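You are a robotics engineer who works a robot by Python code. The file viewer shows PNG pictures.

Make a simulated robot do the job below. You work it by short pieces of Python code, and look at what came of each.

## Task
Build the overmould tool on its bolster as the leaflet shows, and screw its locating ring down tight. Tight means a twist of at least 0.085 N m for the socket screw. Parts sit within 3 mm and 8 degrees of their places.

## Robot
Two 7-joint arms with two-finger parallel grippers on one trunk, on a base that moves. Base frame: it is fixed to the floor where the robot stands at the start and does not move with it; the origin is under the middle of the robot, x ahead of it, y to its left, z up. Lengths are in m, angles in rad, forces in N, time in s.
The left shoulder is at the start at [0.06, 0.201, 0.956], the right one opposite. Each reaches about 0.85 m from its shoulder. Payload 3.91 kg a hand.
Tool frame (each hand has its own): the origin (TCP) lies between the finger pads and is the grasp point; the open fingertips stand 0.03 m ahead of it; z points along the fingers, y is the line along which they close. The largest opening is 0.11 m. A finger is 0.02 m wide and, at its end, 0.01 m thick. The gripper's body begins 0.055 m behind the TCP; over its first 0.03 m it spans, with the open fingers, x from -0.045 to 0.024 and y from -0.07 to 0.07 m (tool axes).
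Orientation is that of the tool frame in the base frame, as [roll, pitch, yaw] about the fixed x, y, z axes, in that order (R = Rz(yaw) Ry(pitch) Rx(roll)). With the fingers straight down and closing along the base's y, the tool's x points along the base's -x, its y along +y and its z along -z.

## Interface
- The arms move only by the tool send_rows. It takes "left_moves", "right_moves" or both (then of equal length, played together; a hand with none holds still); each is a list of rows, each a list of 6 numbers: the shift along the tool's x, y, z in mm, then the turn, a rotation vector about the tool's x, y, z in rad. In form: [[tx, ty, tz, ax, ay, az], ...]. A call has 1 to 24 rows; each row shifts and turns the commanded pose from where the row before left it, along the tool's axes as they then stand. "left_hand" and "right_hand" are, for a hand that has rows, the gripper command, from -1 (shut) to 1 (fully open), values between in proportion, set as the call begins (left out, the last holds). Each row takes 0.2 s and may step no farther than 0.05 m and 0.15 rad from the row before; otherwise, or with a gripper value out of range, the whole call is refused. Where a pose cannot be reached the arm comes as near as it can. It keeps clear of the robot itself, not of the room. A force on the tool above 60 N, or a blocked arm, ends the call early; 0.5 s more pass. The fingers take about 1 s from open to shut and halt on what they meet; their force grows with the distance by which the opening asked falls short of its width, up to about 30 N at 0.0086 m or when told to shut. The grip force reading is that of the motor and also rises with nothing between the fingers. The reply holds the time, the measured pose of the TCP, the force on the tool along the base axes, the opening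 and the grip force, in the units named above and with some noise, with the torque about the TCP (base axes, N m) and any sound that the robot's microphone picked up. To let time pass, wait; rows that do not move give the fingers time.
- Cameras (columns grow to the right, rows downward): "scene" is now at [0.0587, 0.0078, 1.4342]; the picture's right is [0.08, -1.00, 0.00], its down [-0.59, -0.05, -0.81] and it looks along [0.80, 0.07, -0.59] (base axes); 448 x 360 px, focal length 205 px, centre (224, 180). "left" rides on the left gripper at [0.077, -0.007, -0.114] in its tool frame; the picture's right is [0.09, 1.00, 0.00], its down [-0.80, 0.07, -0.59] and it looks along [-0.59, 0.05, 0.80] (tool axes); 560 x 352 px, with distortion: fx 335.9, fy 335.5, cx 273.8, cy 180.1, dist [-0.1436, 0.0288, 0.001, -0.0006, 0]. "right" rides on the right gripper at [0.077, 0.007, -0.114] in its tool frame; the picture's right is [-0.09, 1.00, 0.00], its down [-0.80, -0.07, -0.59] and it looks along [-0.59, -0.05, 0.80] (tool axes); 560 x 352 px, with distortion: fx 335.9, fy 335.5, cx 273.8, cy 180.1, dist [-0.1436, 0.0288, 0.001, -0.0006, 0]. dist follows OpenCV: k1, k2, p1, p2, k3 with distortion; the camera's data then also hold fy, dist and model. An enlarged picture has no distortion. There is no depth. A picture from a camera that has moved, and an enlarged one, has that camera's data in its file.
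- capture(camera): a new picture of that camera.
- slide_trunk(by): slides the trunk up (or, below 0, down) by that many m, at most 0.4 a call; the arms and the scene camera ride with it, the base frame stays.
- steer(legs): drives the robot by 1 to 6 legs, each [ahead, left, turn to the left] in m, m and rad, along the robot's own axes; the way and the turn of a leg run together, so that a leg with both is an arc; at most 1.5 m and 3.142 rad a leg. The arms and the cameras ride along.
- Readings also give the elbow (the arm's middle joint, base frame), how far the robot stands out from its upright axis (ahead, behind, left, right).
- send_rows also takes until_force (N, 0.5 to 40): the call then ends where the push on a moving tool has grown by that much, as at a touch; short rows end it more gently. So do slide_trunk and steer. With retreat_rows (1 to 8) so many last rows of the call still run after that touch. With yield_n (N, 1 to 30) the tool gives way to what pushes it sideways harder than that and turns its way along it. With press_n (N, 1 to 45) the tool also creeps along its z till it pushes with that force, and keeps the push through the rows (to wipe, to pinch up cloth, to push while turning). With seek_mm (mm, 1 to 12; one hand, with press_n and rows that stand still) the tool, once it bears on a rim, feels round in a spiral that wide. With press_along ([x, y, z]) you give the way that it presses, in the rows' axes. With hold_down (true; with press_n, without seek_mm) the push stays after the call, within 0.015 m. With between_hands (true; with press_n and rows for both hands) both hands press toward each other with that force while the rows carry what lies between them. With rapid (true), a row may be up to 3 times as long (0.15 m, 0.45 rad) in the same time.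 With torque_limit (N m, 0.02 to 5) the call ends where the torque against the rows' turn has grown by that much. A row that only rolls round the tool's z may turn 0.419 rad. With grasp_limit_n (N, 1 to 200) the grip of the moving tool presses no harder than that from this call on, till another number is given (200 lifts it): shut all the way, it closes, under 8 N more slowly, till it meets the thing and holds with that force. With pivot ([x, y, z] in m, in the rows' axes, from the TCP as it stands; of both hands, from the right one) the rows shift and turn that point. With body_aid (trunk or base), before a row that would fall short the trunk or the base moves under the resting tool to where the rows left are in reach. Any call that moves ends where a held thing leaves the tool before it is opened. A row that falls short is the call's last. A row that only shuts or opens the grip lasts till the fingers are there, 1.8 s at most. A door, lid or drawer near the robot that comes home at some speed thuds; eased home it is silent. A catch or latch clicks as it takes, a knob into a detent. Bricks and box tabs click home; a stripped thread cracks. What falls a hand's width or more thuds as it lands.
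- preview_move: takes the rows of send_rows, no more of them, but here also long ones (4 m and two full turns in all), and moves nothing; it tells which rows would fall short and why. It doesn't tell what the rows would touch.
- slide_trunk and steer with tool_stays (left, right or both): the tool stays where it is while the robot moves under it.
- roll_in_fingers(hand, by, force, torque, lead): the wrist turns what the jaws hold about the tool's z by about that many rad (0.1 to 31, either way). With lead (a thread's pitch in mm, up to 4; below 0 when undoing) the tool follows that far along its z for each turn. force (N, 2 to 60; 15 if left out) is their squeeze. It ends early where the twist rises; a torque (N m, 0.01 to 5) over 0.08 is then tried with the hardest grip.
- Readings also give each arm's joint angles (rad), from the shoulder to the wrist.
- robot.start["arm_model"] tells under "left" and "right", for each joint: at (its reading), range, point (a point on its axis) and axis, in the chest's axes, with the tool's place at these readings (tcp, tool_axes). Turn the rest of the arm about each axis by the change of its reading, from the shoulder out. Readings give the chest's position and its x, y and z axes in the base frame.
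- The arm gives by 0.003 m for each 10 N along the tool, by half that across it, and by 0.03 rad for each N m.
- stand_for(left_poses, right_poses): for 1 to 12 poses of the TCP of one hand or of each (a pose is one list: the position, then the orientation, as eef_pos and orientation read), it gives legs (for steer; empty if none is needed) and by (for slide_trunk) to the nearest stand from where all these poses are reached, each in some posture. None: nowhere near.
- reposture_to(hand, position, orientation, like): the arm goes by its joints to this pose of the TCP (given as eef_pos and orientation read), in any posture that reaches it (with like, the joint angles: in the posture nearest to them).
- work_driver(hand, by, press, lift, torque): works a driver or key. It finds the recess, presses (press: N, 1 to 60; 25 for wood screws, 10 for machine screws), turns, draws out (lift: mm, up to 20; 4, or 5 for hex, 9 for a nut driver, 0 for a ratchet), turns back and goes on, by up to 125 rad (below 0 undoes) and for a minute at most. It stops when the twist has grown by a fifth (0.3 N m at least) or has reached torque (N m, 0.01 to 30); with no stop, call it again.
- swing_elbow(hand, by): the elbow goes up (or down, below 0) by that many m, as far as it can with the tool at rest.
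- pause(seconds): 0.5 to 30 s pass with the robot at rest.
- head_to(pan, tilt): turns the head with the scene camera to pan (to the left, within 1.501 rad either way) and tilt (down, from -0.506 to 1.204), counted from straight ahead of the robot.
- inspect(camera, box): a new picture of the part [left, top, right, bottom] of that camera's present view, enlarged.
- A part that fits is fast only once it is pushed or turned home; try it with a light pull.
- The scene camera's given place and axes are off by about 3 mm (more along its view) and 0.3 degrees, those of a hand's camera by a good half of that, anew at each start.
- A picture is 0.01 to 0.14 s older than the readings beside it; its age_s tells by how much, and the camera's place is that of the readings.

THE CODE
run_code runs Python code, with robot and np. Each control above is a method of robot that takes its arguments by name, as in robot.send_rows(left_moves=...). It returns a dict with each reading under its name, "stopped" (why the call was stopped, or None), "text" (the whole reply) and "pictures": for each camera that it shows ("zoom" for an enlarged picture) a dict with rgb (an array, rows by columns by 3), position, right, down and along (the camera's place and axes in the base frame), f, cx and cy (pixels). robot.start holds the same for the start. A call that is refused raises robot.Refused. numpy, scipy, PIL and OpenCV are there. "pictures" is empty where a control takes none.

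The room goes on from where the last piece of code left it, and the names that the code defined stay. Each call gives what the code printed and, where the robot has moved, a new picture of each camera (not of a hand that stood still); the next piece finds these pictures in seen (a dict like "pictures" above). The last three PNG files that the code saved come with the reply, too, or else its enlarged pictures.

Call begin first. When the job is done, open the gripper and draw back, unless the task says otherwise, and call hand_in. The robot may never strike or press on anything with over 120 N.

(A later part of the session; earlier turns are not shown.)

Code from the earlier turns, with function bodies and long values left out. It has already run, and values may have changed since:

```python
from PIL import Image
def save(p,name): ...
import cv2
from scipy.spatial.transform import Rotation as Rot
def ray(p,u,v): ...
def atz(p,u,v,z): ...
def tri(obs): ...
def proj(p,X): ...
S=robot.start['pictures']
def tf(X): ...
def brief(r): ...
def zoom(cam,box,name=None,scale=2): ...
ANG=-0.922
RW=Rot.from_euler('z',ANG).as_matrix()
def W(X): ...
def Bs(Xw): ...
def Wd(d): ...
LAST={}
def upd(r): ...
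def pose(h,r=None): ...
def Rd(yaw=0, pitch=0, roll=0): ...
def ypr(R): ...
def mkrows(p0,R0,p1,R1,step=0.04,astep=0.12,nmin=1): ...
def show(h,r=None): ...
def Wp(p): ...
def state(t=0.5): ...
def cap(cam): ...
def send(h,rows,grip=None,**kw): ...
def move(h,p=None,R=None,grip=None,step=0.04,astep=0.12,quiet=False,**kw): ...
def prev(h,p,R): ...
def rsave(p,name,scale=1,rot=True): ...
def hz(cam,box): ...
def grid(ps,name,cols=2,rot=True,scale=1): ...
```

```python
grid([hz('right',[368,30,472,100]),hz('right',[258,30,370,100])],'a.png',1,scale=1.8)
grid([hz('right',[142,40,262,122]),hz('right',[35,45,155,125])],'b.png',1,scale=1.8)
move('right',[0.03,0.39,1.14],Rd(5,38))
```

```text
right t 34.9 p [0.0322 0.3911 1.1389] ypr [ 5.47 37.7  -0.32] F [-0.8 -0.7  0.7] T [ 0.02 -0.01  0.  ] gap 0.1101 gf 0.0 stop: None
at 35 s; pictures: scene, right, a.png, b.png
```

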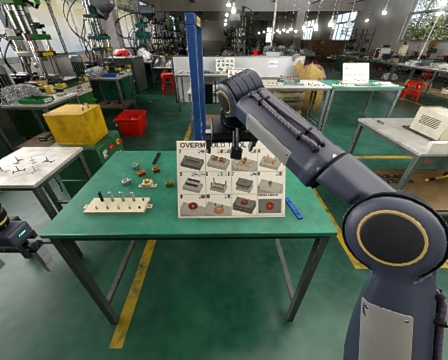

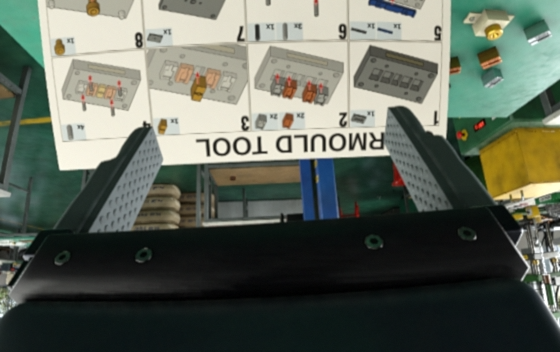

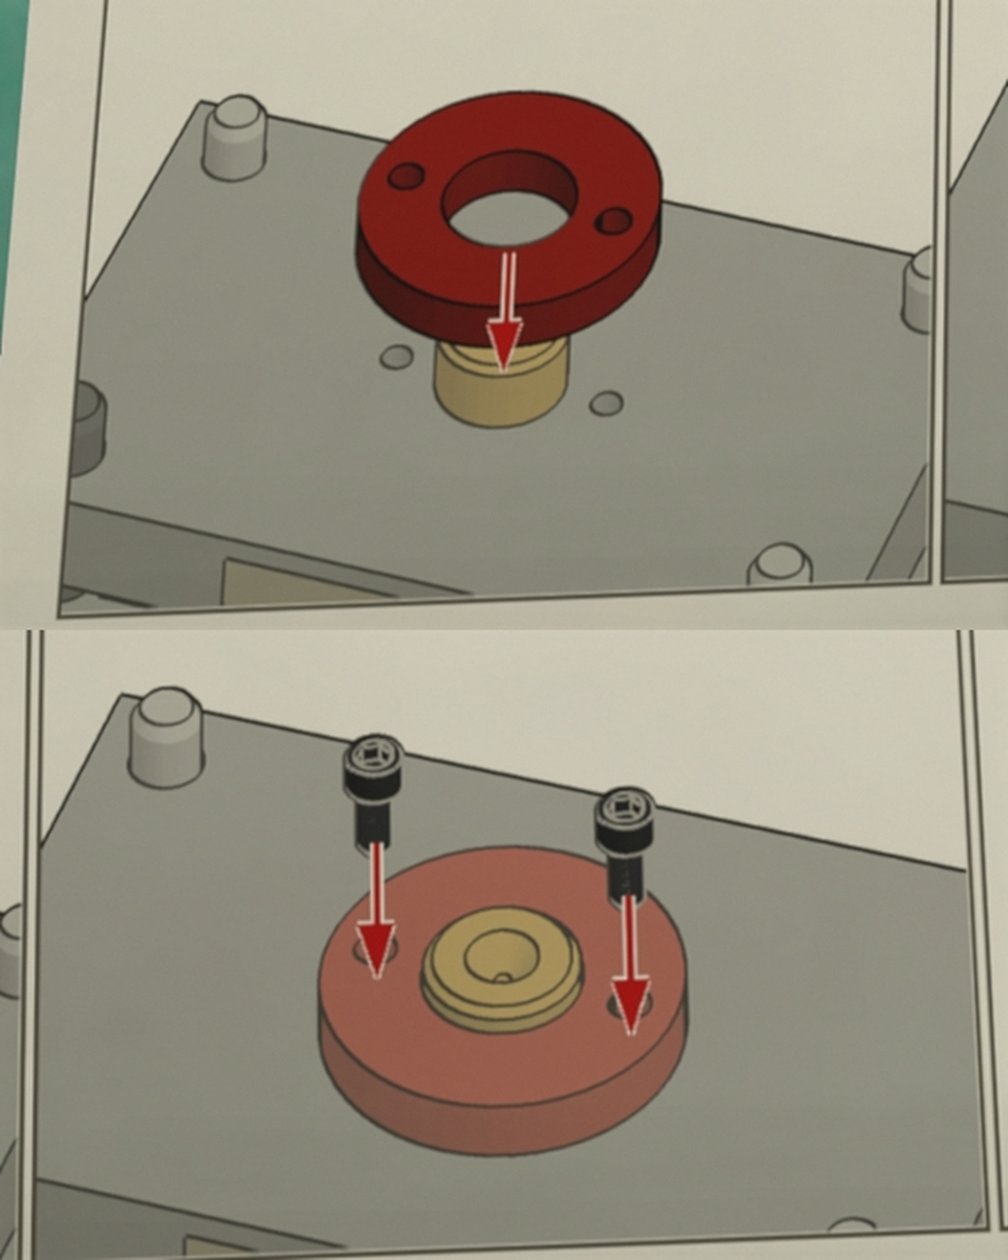

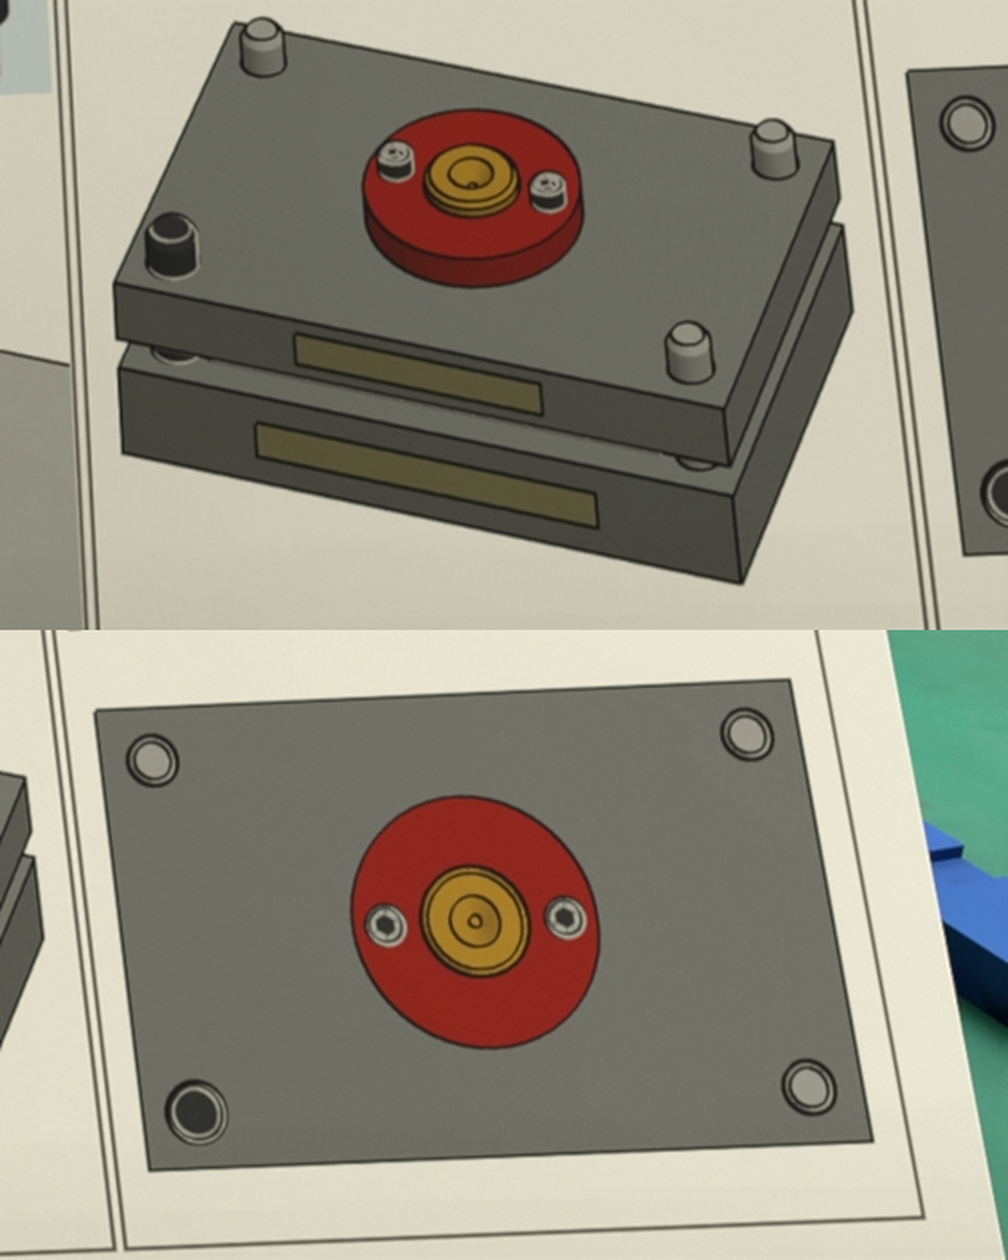

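```python
grid([hz('right',[348,38,444,108]),hz('right',[52,50,152,120])],'a.png',1,scale=1.8)
zoom('scene',[75,170,165,225],'b.png')
zoom('scene',[110,145,180,195],'c.png')
```

```text
at 35 s; pictures: a.png, b.png, c.png
```

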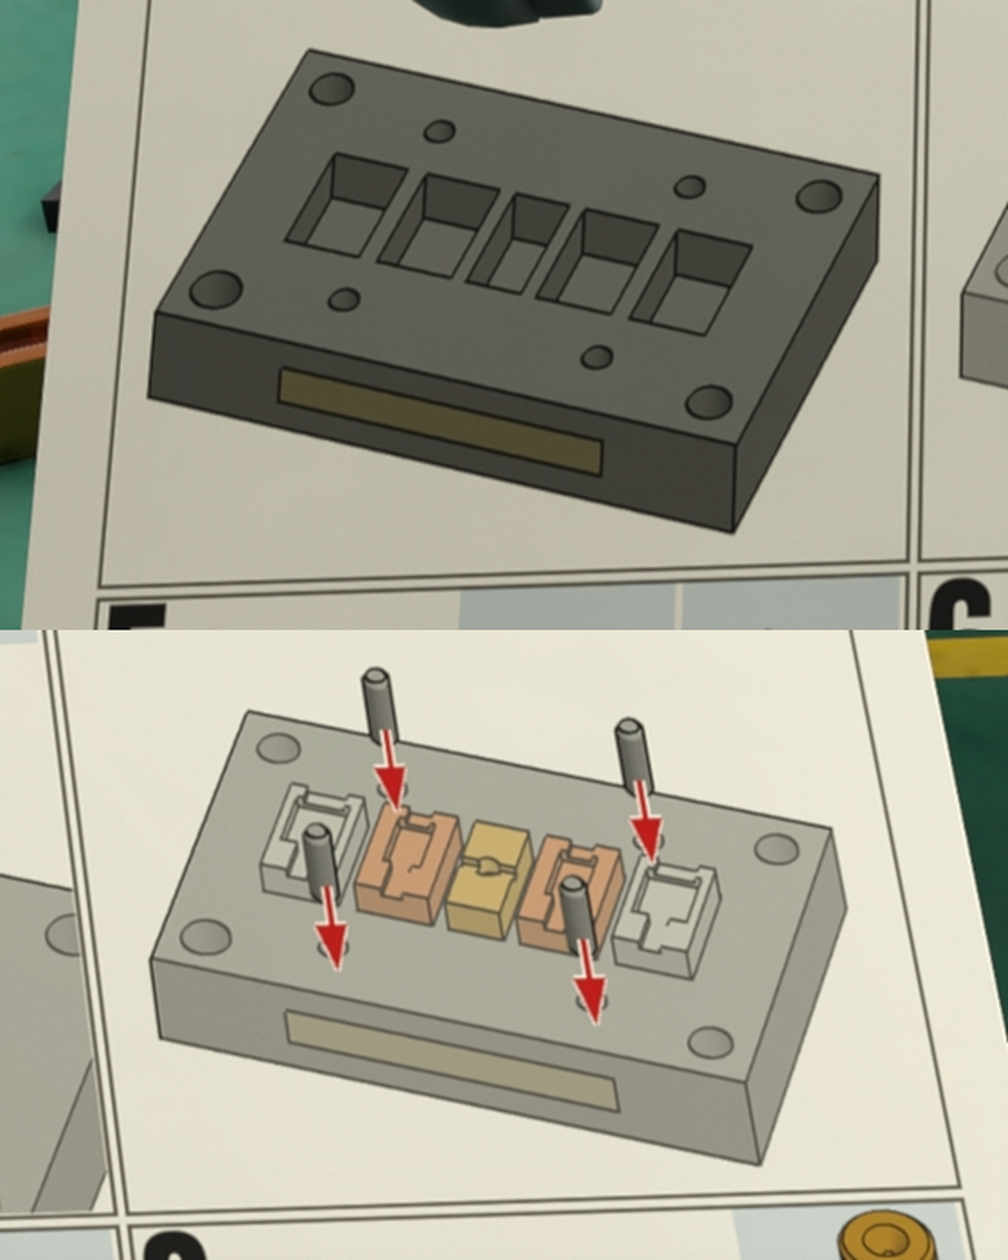

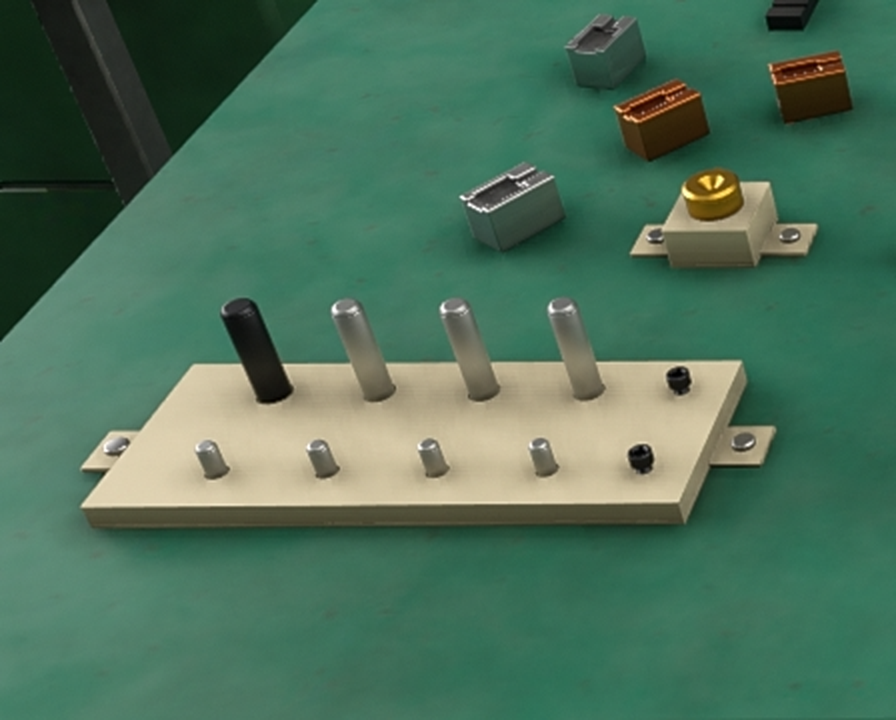

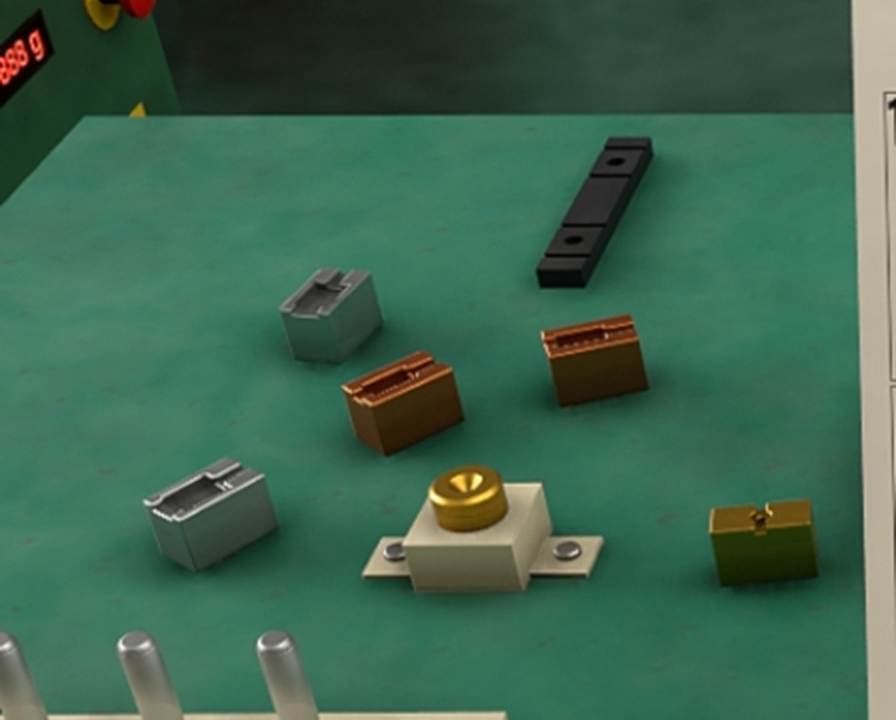

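```python
import time
s0=Wp(S['scene'])
for n,uv,z in [('leg1',(309,293),0.05),('leg1b',(280,262),0.05),('leg2',(347,261),0.05),('post',(262,185),0.05),('plat',(326,236),0.12),('bolster',(238,207),0.795),('ring',(252,189),0.775),('key',(233,173),0.767),('top',(193,178),0.785),('blue',(180,272),0.775),('blackrail',(202,151),0.775),('white',(150,136),0.72),('white',(203,125),0.72),('white',(140,118),0.72)]:
    print(n,atz(s0,*uv,z))
move('right',[-0.12,0.2,1.15],Rd(0,0))
r=robot.head_to(pan=0,tilt=1.2); print(r['stands out'])
```

```text
leg1 [ 0.8724 -0.0203  0.05  ]
leg1b [0.8726 0.2415 0.05  ]
leg2 [ 1.2981 -0.0195  0.05  ]
post [1.3774 1.0234 0.05  ]
plat [1.3006 0.1839 0.12  ]
bolster [0.4714 0.2656 0.795 ]
ring [0.622  0.3514 0.775 ]
key [0.629  0.5332 0.767 ]
top [0.4033 0.5885 0.785 ]
blue [0.1359 0.1314 0.775 ]
blackrail [0.5949 0.8523 0.775 ]
white [0.3954 1.4102 0.72  ]
white [0.8817 1.3903 0.72  ]
white [0.4363 1.8946 0.72  ]
right t 37.4 p [-0.1209  0.1992  1.1518] ypr [-0.15  0.4   0.49] F [-0.3 -0.   0.1] T [-0.05 -0.02 -0.02] gap 0.1101 gf 0.1 stop: None
[0.491, 0.287, 0.534, 0.312]
at 39 s; pictures: scene, right
```

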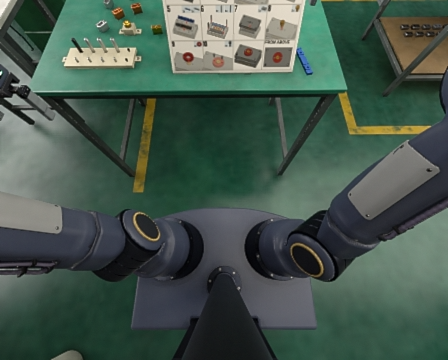

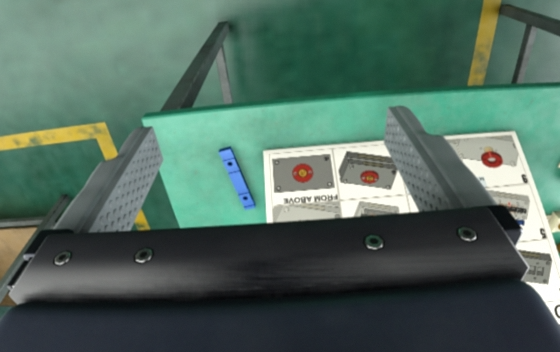

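```python
r=robot.slide_trunk(by=0.23); upd(r); print(r['chest position'],r['trunk travel left (down, up)'])
show('left')
prev('left',[-0.45,1.05,1.0],Rd(-90,20))
prev('left',[-0.25,1.0,1.0],Rd(-60,0,-30))
prev('left',[-0.45,1.05,1.0],Rd(0,-25,-40))
```

```text
[0.2218, 0.9136, 1.135] [-0.58, 0.01]
left t 42.1 p [-0.2188  0.8739  1.203 ] ypr [-0.49 -0.06  0.03] F [-0.9 -0.6  0. ] T [ 0.02 -0.02  0.01] gap 0.1101 gf 0.1 stop: None
every row is in reach
every row is in reach
every row is in reach
at 42 s; pictures: scene, right, left
```

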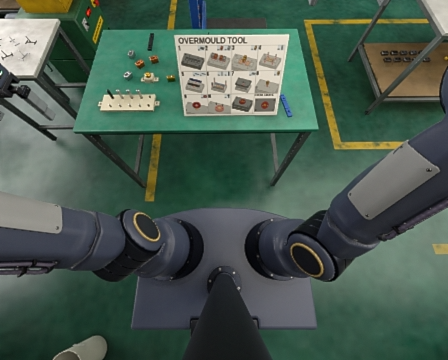

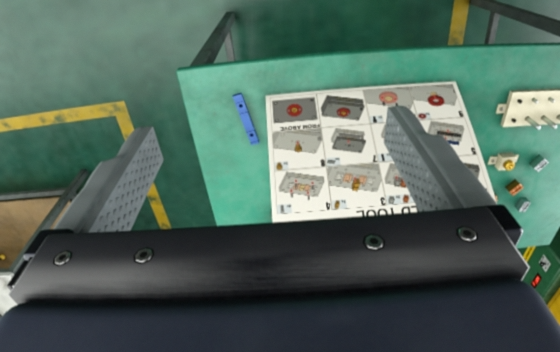

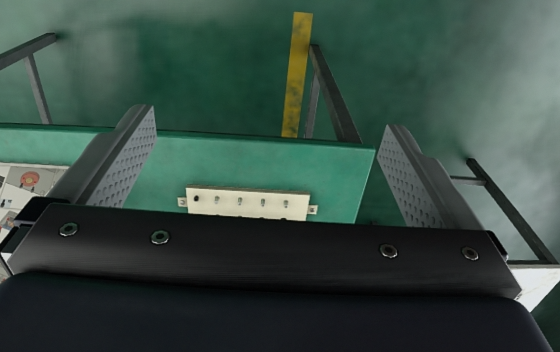

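```python
sc=Wp(seen['scene']); print(atz(sc,80,350,0.04),atz(sc,105,340,0.04))
robot.head_to(pan=1.5,tilt=1.1); a=cap('scene')
robot.head_to(pan=1.5,tilt=0.3); b=cap('scene')
grid([a,b],'a.png',2,rot=False,scale=1.5)
```

```text
[-1.0391  1.29    0.04  ] [-0.9905  1.1486  0.04  ]
at 46 s; pictures: scene, a.png
```

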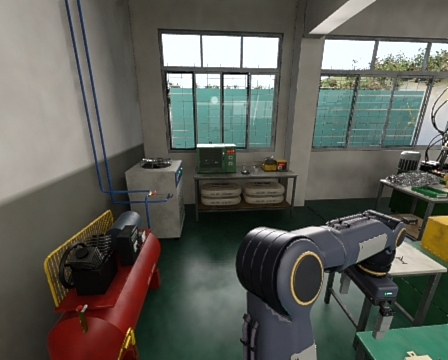

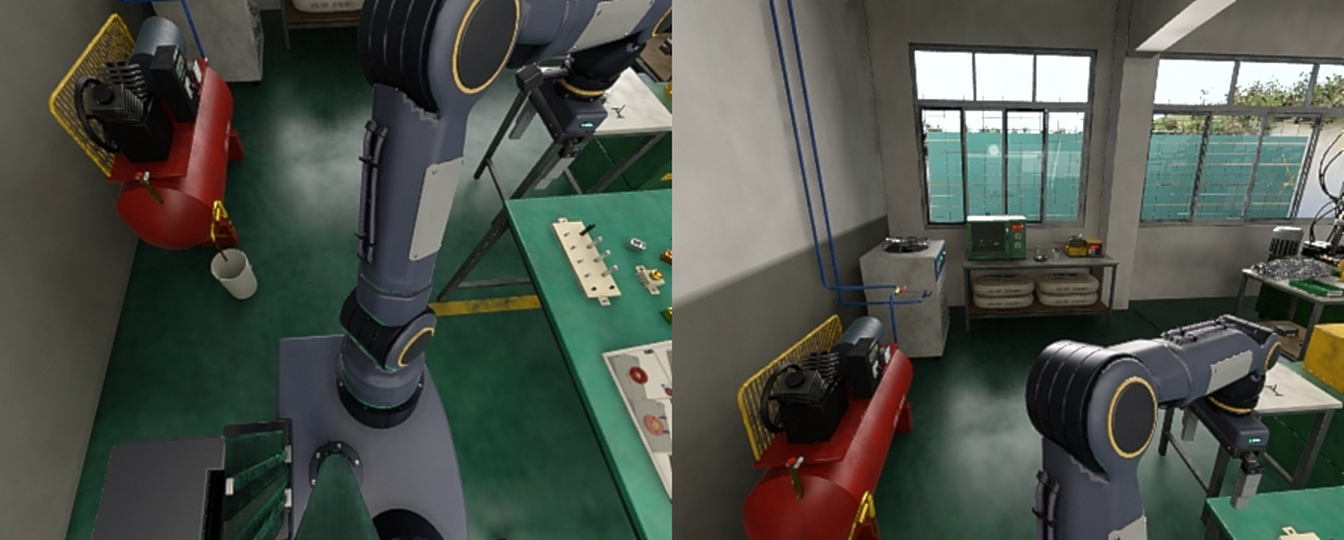

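```python
robot.head_to(pan=0,tilt=1.0)
move('left',[-0.35,1.0,1.05],Rd(-90,12))
pb=cap('left'); rsave(pb,'a.png',2)
```

```text
left t 51.7 p [-0.3508  0.9993  1.0536] ypr [-89.99  12.26  -0.09] F [-0.1 -0.7 -0.1] T [-0.01  0.01  0.01] gap 0.1101 gf 0.1 stop: None
at 52 s; pictures: scene, left, a.png
```

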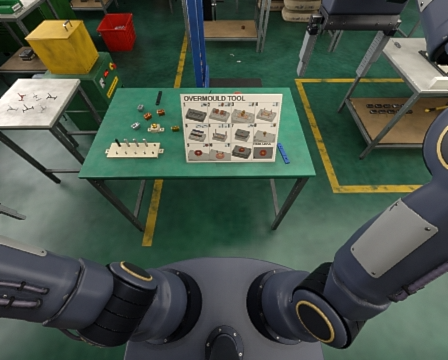

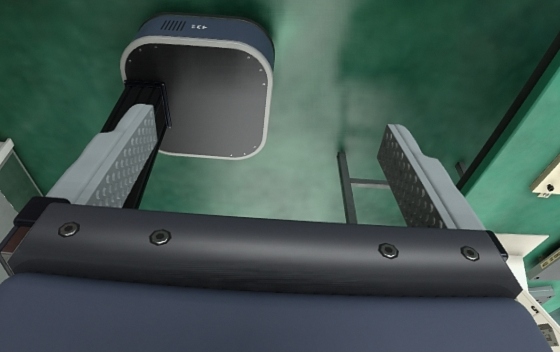

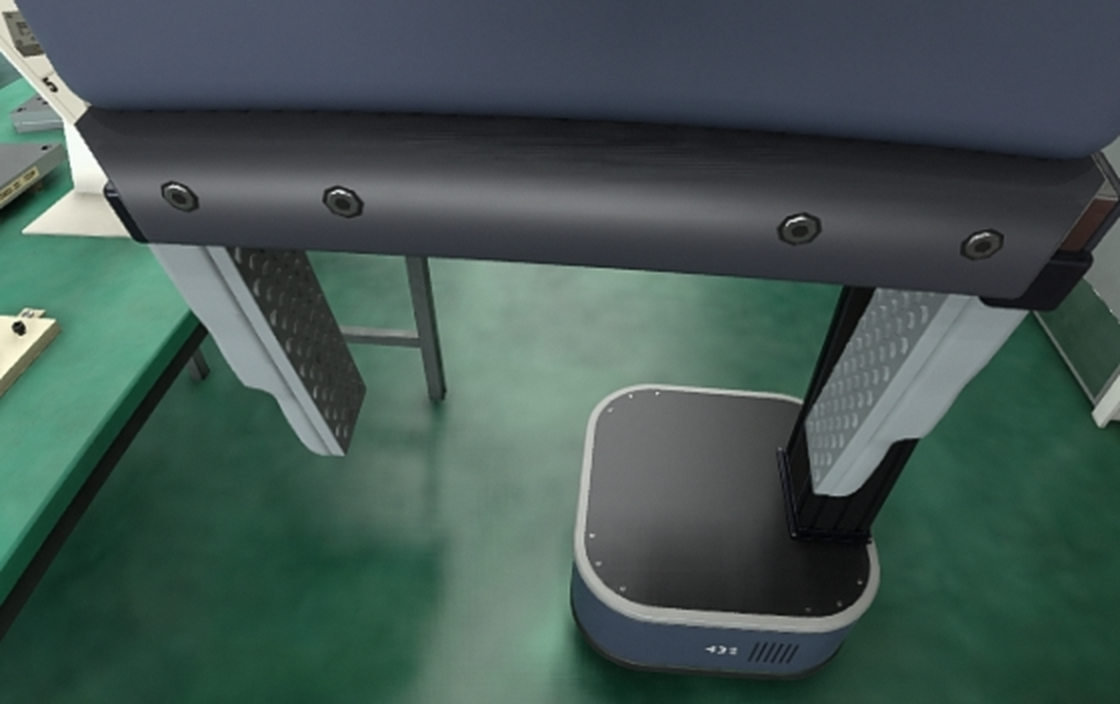

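```python
for uv in [(272,80),(268,140),(122,65),(200,37),(200,157),(170,125),(164,86)]:
    print(uv,atz(pb,*uv,0.25)-np.array([-0.5652,0.4115,0]))
print('leg',atz(pb,341,154,0))
move('left',[-0.35,0.92,0.95],Rd(-90,55))
pb2=cap('left'); rsave(pb2,'a.png',2)
```

```text
(272, 80) [0.2285 0.1283 0.25  ]
(268, 140) [ 0.2337 -0.1191  0.25  ]
(122, 65) [-0.2322  0.1478  0.25  ]
(200, 37) [0.016  0.2514 0.25  ]
(200, 157) [-0.0184 -0.2308  0.25  ]
(170, 125) [-0.1127 -0.0813  0.25  ]
(164, 86) [-0.1103  0.0791  0.25  ]
leg [0.0279 0.016  0.    ]
left t 53.5 p [-0.3508  0.9201  0.9486] ypr [-90.33  54.72   0.03] F [-0.2 -0.6 -0.3] T [-0.02  0.03  0.01] gap 0.1101 gf 0.0 stop: None
at 53 s; pictures: scene, left, a.png
```

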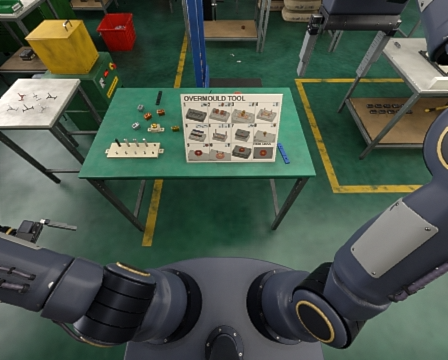

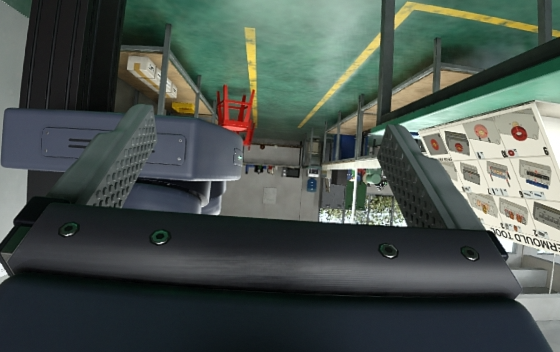

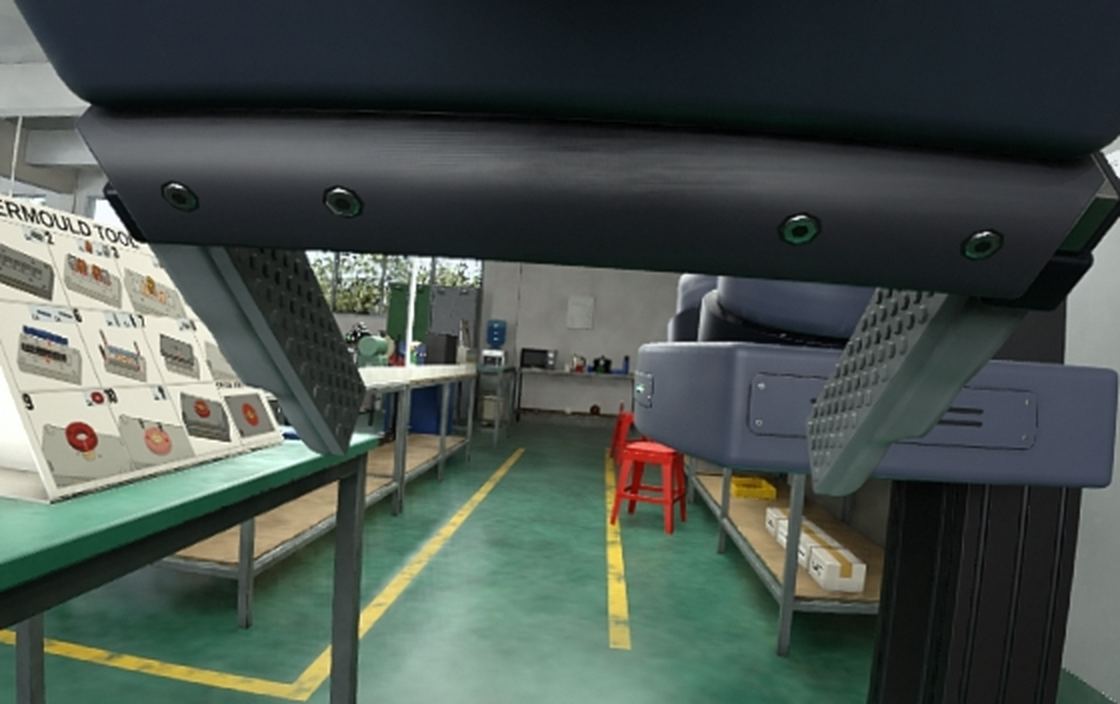

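```python
def atplane(p,u,v,n,c):
    o,d=ray(p,u,v); n=np.array(n,float); return o+d*(c-o@n)/(d@n)
for uv in [(5,110),(5,168),(192,118),(192,180)]:
    print(uv,atplane(pb2,*uv,[0,1,0],0.4115+0.235)-np.array([-0.5652,0.4115,0]))
print(atplane(pb2,242,138,[0,1,0],0.4115)-np.array([-0.5652,0.4115,0]),atplane(pb2,242,176,[0,1,0],0.4115)-np.array([-0.5652,0.4115,0]))
s1=Wp(seen['scene'])
print('top right',tri([(s0,193.5,190),(s1,276,93)]),'top left',tri([(s0,151,138.5),(s1,181,94.5)]))
print('bot right',tri([(s0,159,267),(s1,276,162)]))
print(atz(s0,209,242,0.767))
AM=robot.start['arm_model']
def fk(h,q,r=None):
    r=r or LAST; m=AM[h]
    T=np.eye(4); pts=[]
    for i in range(7):
        pt=np.array(m['point'][i]); ax=np.array(m['axis'][i]); ax=ax/np.linalg.norm(ax)
        pts.append(T[:3,:3]@pt+T[:3,3])
        Ri=Rot.from_rotvec(ax*(q[i]-m['at'][i])).as_matrix()
        Ti=np.eye(4); Ti[:3,:3]=Ri; Ti[:3,3]=pt-Ri@pt
        T=T@Ti
    pts.append(T[:3,:3]@np.array(m['tcp'])+T[:3,3])
    Rt=T[:3,:3]@np.array(m['tool_axes']).T
    C=np.array(r['chest axes']).T; c=np.array(r['chest position'])
    return np.array([W(C@p+c) for p in pts]), RW.T@C@Rt
for h in ('left','right'):
    pts,R=fk(h,LAST[h+'_joint angles']); print(pts[[1,3,5,7]],ypr(R),W(LAST[h+'_elbow']),LAST[h+'_joint angles']); show(h)
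```

```text
(5, 110) [-0.1274  0.235   0.8923]
(5, 168) [-0.121   0.235   0.9677]
(192, 118) [0.1227 0.235  0.8903]
(192, 180) [0.1283 0.235  0.9661]
[0.173 0.    0.887] [0.1782 0.     0.9599]
top right (array([0.2425, 0.1888, 1.0526]), [6.1, 6.1]) top left (array([0.2326, 0.5872, 1.0599]), [0.6, 0.6])
bot right (array([0.0785, 0.1631, 0.8064]), [3.2, 3.2])
[0.28   0.1904 0.767 ]
[[-0.5039  0.6159  1.134 ]
 [-0.4222  0.8966  1.3034]
 [-0.351   1.0875  1.0671]
 [-0.3516  0.9202  0.9487]] [-90.3941  54.7517   0.2086] [-0.4183  0.8941  1.3041] [1.203, 0.712, -0.094, 1.386, 0.223, 1.634, -2.915]
left t 53.5 p [-0.3508  0.9201  0.9486] ypr [-90.33  54.72   0.03] F [-0.2 -0.6 -0.3] T [-0.02  0.03  0.01] gap 0.1101 gf 0.0 stop: None
[[-0.5072  0.2131  1.1343]
 [-0.4029  0.165   1.4522]
 [-0.1236  0.1995  1.587 ]
 [-0.1226  0.2007  1.382 ]] [-0.0295  0.2857  0.3269] [-0.4026  0.1606  1.4502] [-0.552, 0.372, -0.34, 0.841, -0.237, 2.012, 0.126]
right t 53.5 p [-0.1214  0.1997  1.3818] ypr [-0.09  0.23  0.38] F [0. 0. 0.] T [-0.03 -0.01 -0.01] gap 0.1101 gf 0.1 stop: None
at 53 s; pictures: none, as the robot has not moved
```

```python
move('left',[-0.22,0.85,1.2],Rd(-30,20))
move('left',[-0.14,0.70,1.30],Rd(0,0))
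move('right',[-0.14,0.2,1.30],Rd(0,0))
def base(r=None):
    r=r or LAST; x,y,hd=r['robot x, y, heading']; p=W([x,y,0]); return np.array([p[0],p[1],(hd-ANG+np.pi)%(2*np.pi)-np.pi])
def drive(X,Y,hd=0,**kw):
    b=base(); d=np.array([X-b[0],Y-b[1]]); c,s=np.cos(b[2]),np.sin(b[2])
    r=upd(robot.steer(legs=[[float(c*d[0]+s*d[1]),float(-s*d[0]+c*d[1]),float(hd-b[2])]],**kw))
    print('base',base(),'stop:',r['stopped']); return r
print(LAST['left_joint angles'],LAST['right_joint angles'],W(LAST['left_elbow']),W(LAST['right_elbow']),LAST['chest position'])
t0=time.time(); drive(-0.30,0.5); print(time.time()-t0)
```

```text
left t 56.2 p [-0.2188  0.8516  1.2021] ypr [-29.43  19.82  -0.15] F [0.2 0.8 0.4] T [-0.01  0.03  0.01] gap 0.1101 gf 0.1 stop: None
left t 58.5 p [-0.1403  0.7     1.2982] ypr [-0.26  0.29 -0.03] F [-1.5 -0.5  1.2] T [-0.01 -0.    0.  ] gap 0.1101 gf 0.1 stop: None
right t 59.9 p [-0.1399  0.2005  1.3   ] ypr [-0.21  0.17 -0.38] F [ 0.4  0.5 -0.1] T [ 0.01  0.02 -0.02] gap 0.1101 gf 0.0 stop: None
[0.335, 0.178, 0.562, 1.274, -0.447, 1.77, 0.148] [-0.579, 0.227, -0.335, 1.286, -0.274, 1.721, 0.211] [-0.4475  0.7489  1.4413] [-0.4431  0.1371  1.4583] [0.2194, 0.914, 1.1344]
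base [-0.302  0.506  0.009] stop: None
1.1788098812103271
at 62 s; pictures: scene, right, left
```

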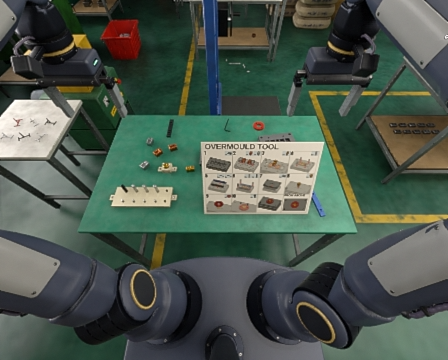

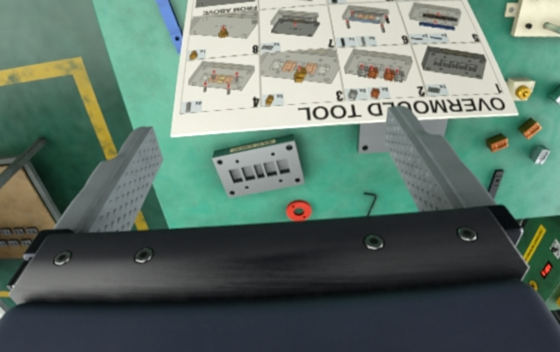

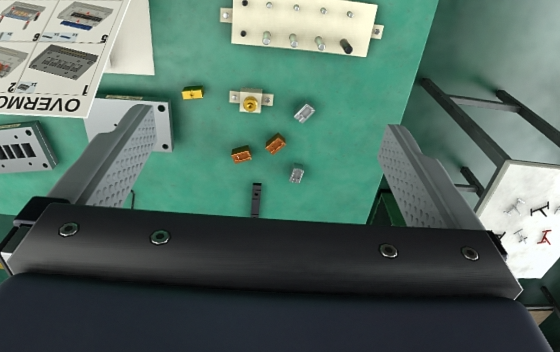

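```python
drive(-0.085,0.52,until_force=10)
robot.head_to(pan=0,tilt=1.1)
print(LAST['text'])
```

```text
base [-0.0854  0.5202 -0.002 ] stop: None
t: 67.1
left_eef_pos: [1.0819, 0.4314, 1.2975]
left_orientation: [-3.141, 0.006, 2.219]
left_force: [-0.6, 0.6, -0.4]
left_ft_torque: [-0.01, -0.01, -0.01]
left_finger_gap: 0.1101
left_grasp_force: 0.1
left_joint angles: [0.335, 0.178, 0.562, 1.274, -0.447, 1.77, 0.148]
left_elbow: [0.9322, 0.7022, 1.4388]
right_eef_pos: [0.685, 0.1287, 1.3005]
right_orientation: [-3.135, 0.002, 2.221]
right_force: [-0.5, -0.4, 0.2]
right_ft_torque: [0.04, -0.03, 0.02]
right_finger_gap: 0.1101
right_grasp_force: 0.0
right_joint angles: [-0.581, 0.227, -0.335, 1.288, -0.272, 1.721, 0.215]
right_elbow: [0.4481, 0.3296, 1.4577]
trunk travel left (down, up): [-0.578, 0.012]
robot x, y, heading: [0.5949, 0.5974, -0.924]
stands out: [0.472, 0.287, 0.404, 0.341]
chest position: [0.5957, 0.5948, 1.1329]
chest axes: [[0.6012, -0.7991, -0.0016], [0.7991, 0.6012, -0.0005], [0.0014, -0.0009, 1.0]]
head pan, tilt: [0.002, 1.0]
at 68 s; pictures: scene, right, left
```

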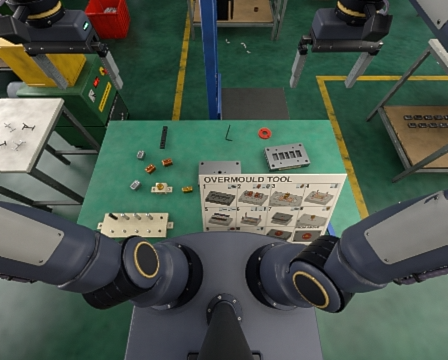

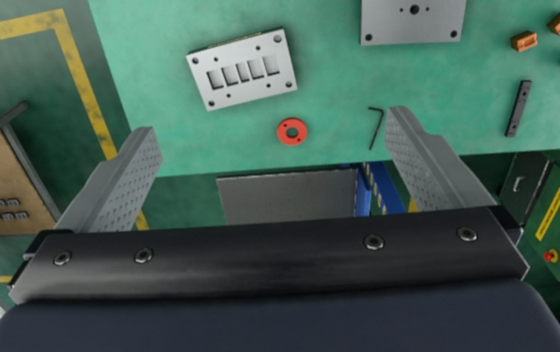

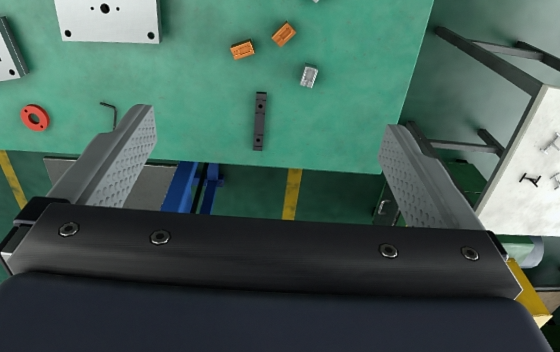

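```python
from PIL import ImageDraw
def aim(cam,X,half=0.06,p=None):
    # enlarged picture round the work-frame point X
    p=p or cap(cam); X=np.array(X,float)
    uv=proj(p,X)[0]; d=(X-p['position'])@p['along']
    H,Wd_=p['rgb'].shape[:2]
    hh=max(p['f']*half/d,H/12); hw=hh*Wd_/H
    hw=min(hw,Wd_/2); hh=min(hh,H/2)
    u=np.clip(uv[0],hw,Wd_-hw); v=np.clip(uv[1],hh,H-hh)
    return hz(cam,[round(u-hw),round(v-hh),round(u+hw),round(v+hh)])
def ortho(p,c,hx,hy,res=0.0002,yaw=0):
    # top view on the plane z=c[2]; up = +X (turned by yaw), left = +Y
    nx=int(2*hx/res); ny=int(2*hy/res)
    xs=hx-(np.arange(nx)+.5)*res; ys=hy-(np.arange(ny)+.5)*res
    Xg,Yg=np.meshgrid(xs,ys,indexing='ij'); cs,sn=np.cos(np.radians(yaw)),np.sin(np.radians(yaw))
    Pw=np.stack([c[0]+cs*Xg-sn*Yg,c[1]+sn*Xg+cs*Yg,np.full_like(Xg,c[2])],-1).reshape(-1,3)
    uv=fproj(p,Pw).reshape(nx,ny,2).astype(np.float32)
    return cv2.remap(p['rgb'],uv[...,0],uv[...,1],cv2.INTER_CUBIC)
def fproj(p,X):
    X=np.atleast_2d(X)-p['position']; z=X@p['along']; x=X@p['right']/z; y=X@p['down']/z
    if p.get('dist') is not None:
        k1,k2,p1,p2,k3=p['dist']; r2=x*x+y*y; s=1+k1*r2+k2*r2*r2
        x,y=x*s+2*p1*x*y+p2*(r2+2*x*x), y*s+p1*(r2+2*y*y)+2*p2*x*y
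    return np.stack([p['cx']+p['f']*x,p['cy']+p.get('fy',p['f'])*y],1)
def osave(p,c,hx,hy,name,res=0.0002,yaw=0,tick=0.01,gain=1.0):
    a=np.clip(ortho(p,c,hx,hy,res,yaw).astype(float)*gain,0,255).astype(np.uint8)
    im=Image.fromarray(a); d=ImageDraw.Draw(im)
    for i in range(-int(hx/tick),int(hx/tick)+1):
        v=(hx-i*tick)/res; d.line([(0,v),(8,v)],fill=(255,255,0)); d.text((10,v-5),'%d'%round((i*tick+(c[0] if yaw==0 else 0))*1000),fill=(255,255,0))
    for j in range(-int(hy/tick),int(hy/tick)+1):
        u=(hy-j*tick)/res; d.line([(u,0),(u,8)],fill=(255,255,0)); d.text((u-8,10),'%d'%round((j*tick+(c[1] if yaw==0 else 0))*1000),fill=(255,255,0))
    if name: im.save(name)
    return im
pr=aim('right',[0.47,0.27,0.79],0.09); pl=aim('left',[0.45,0.59,0.78],0.1); pr2=aim('right',[0.45,0.59,0.78],0.1)
rsave(pr,'a.png',2); rsave(pl,'b.png',2)
ps=aim('scene',[0.47,0.27,0.79],0.09); rsave(ps,'c.png',2,rot=False)
```

```text
at 68 s; pictures: a.png, b.png, c.png
```

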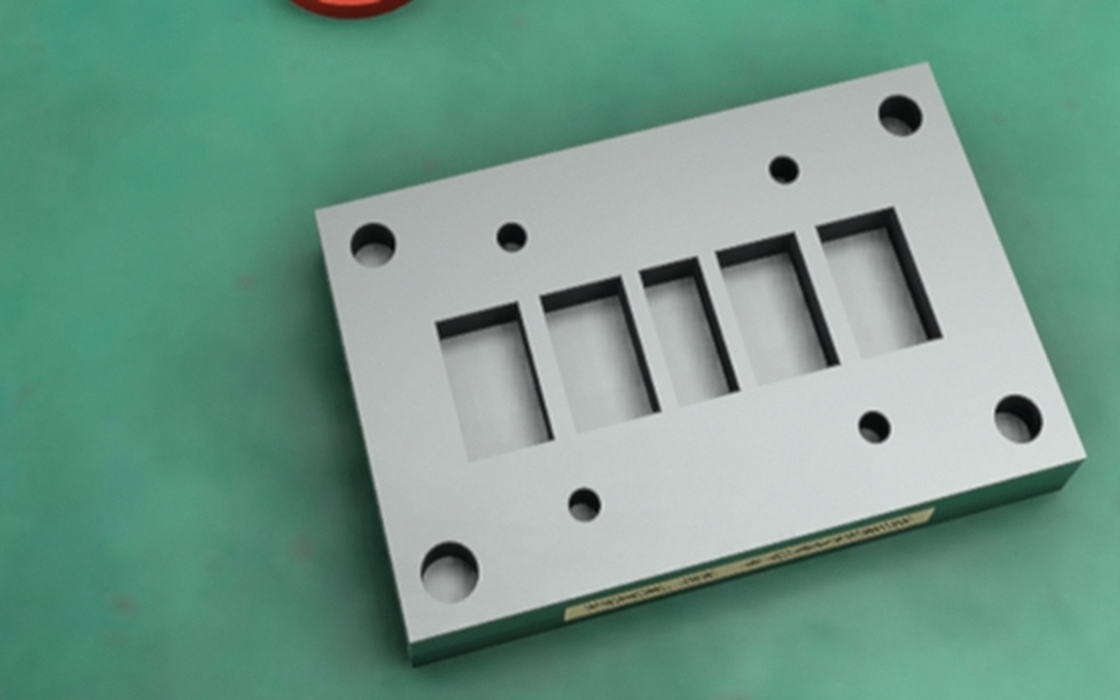

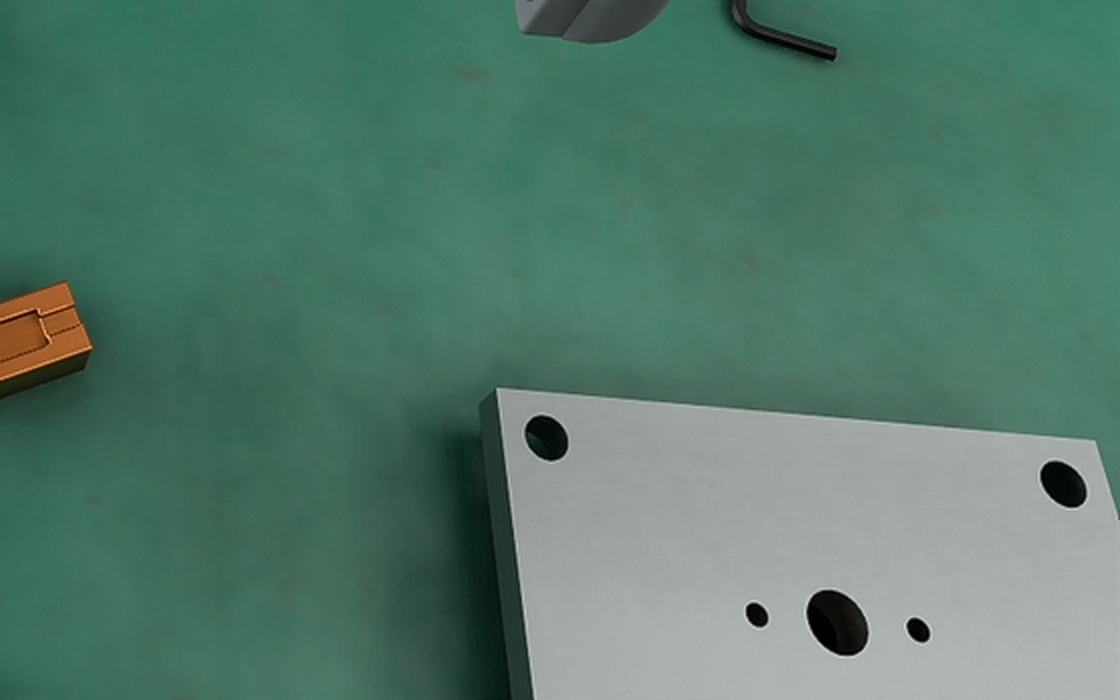

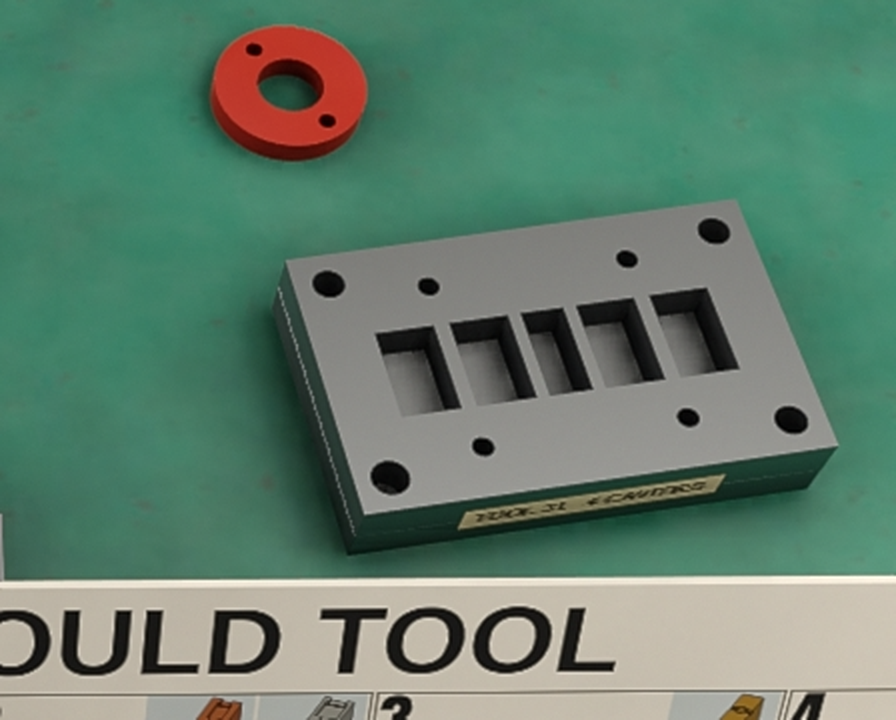

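```python
def ortho(p,c,hx,hy,res=0.0002,yaw=0):
    nx=int(round(2*hx/res)); ny=int(round(2*hy/res))
    xs=hx-(np.arange(nx)+.5)*res; ys=hy-(np.arange(ny)+.5)*res
    Xg,Yg=np.meshgrid(xs,ys,indexing='ij'); cs,sn=np.cos(np.radians(yaw)),np.sin(np.radians(yaw))
    Pw=np.stack([c[0]+cs*Xg-sn*Yg,c[1]+sn*Xg+cs*Yg,np.full_like(Xg,c[2])],-1).reshape(-1,3)
    uv=(fproj(p,Pw)-0.5).reshape(nx,ny,2).astype(np.float32)
    return cv2.remap(p['rgb'],uv[...,0],uv[...,1],cv2.INTER_CUBIC)
def rr(p,x,y,s=2): return (p,p['rgb'].shape[1]-x/s,p['rgb'].shape[0]-y/s)
def ss(p,x,y,s=2): return (p,x/s,y/s)
C=[]
for a,b in [((316,211),(286,261)),((928,62),(736,199)),((1086,456),(838,447)),((410,643),(364,514)),((414,667),(348,555))]:
    X,e=tri([rr(pr,*a),ss(ps,*b)]); C.append(X); print(X,e)
print(np.linalg.norm(C[0]-C[1]),np.linalg.norm(C[1]-C[2]),np.degrees(np.arctan2(*(C[1]-C[0])[:2])))
pt=aim('scene',[0.42,0.58,0.78],0.1); rsave(pt,'a.png',2,rot=False); rsave(pr2,'b.png',2)
```

```text
[0.5029 0.3337 0.813 ] [0.9, 0.9]
[0.5353 0.1554 0.8073] [0.4, 0.4]
[0.4224 0.1377 0.8082] [0.0, 0.0]
[0.3909 0.316  0.8149] [0.3, 0.3]
[0.3917 0.3154 0.7834] [0.4, 0.4]
0.18127787475100138 0.11425928197719906 169.70297215403946
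at 68 s; pictures: a.png, b.png
```

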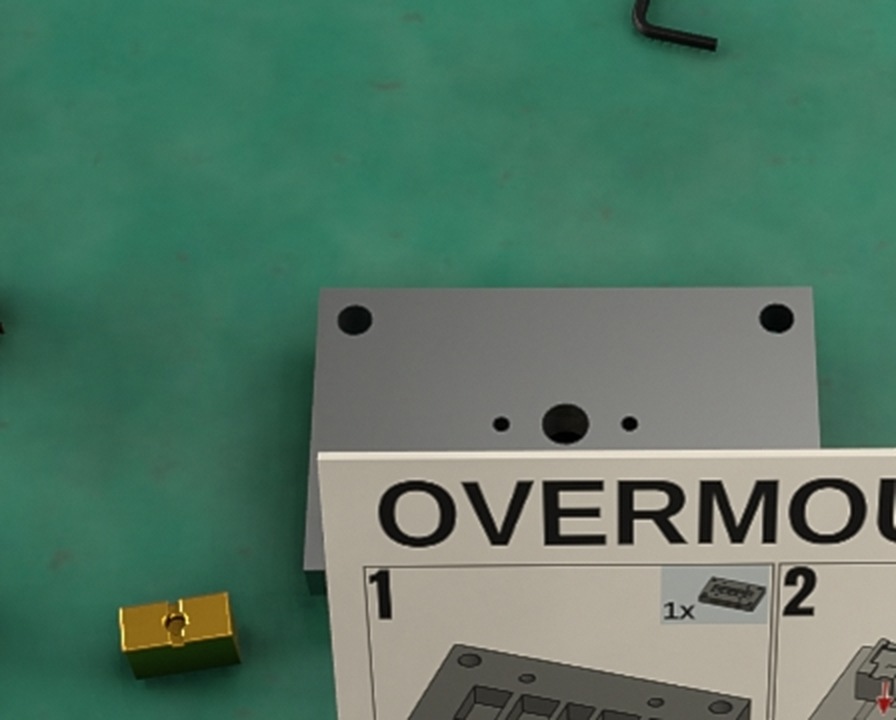

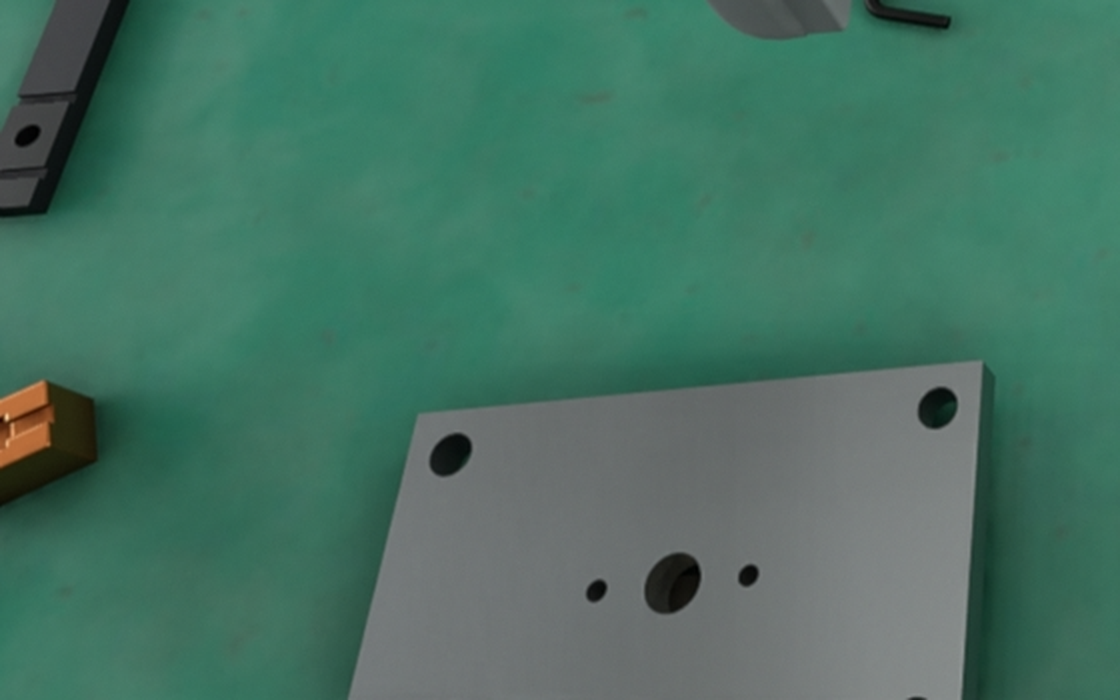

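```python
_t=np.linspace(0,1,12); _y=np.linspace(0.15,0.60,19)
LEAF=np.array([[0.10+0.14*t,y,0.765+0.295*t] for t in _t for y in _y]+[[0.29-0.09*t,y,0.765+0.2*t] for t in _t for y in _y])
def segd(Pn,a,b):
    d=b-a; t=np.clip((Pn-a)@d/(d@d),0,1); return np.linalg.norm(Pn-(a+t[:,None]*d),axis=1).min()
def clear(h,q=None):
    pts,R=fk(h,LAST[h+'_joint angles'] if q is None else q)
    cam=pts[7]+R@np.array([0.077,0,-0.114])
    g=pts[7]+R@np.array([0,0,-0.08])
    return dict(upper=round(segd(LEAF,pts[1],pts[3])-0.065,3),fore=round(segd(LEAF,pts[3],pts[5])-0.06,3),hand=round(min(segd(LEAF,pts[5],pts[7])-0.05,segd(LEAF,g-R[:,1]*0.07,g+R[:,1]*0.07)-0.045),3),cam=round(segd(LEAF,cam,cam+1e-4)-0.035,3))
def jm(h): print(h,'q',LAST[h+'_joint angles'],'elbow',W(LAST[h+'_elbow']),clear(h),'chest',LAST['chest position'][2])
state()
move('right',[0.46,0.24,1.12],Rd(10,0)); jm('right')
move('right',[0.46,0.24,0.95],Rd(10,0)); jm('right')
```

```text
right t 70.6 p [0.4601 0.2408 1.1196] ypr [ 9.94 -0.    0.09] F [0.7 0.1 0.6] T [ 0.02  0.02 -0.01] gap 0.1101 gf 0.1 stop: None
right q [-0.201, 0.586, -0.347, 1.264, -0.164, 1.29, -0.223] elbow [0.1579 0.2542 1.4086] {'upper': np.float64(0.196), 'fore': np.float64(0.254), 'hand': np.float64(0.176), 'cam': np.float64(0.189)} chest 1.1329
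right t 72.1 p [0.4599 0.2396 0.949 ] ypr [ 9.94 -0.11  0.09] F [-0.2  0.3 -0.7] T [-0.01 -0.   -0.02] gap 0.1101 gf 0.2 stop: None
right q [-0.072, 0.817, -0.325, 1.438, -0.145, 0.866, -0.234] elbow [0.2153 0.2558 1.3575] {'upper': np.float64(0.166), 'fore': np.float64(0.154), 'hand': np.float64(0.165), 'cam': np.float64(0.108)} chest 1.133
at 72 s; pictures: scene, right
```

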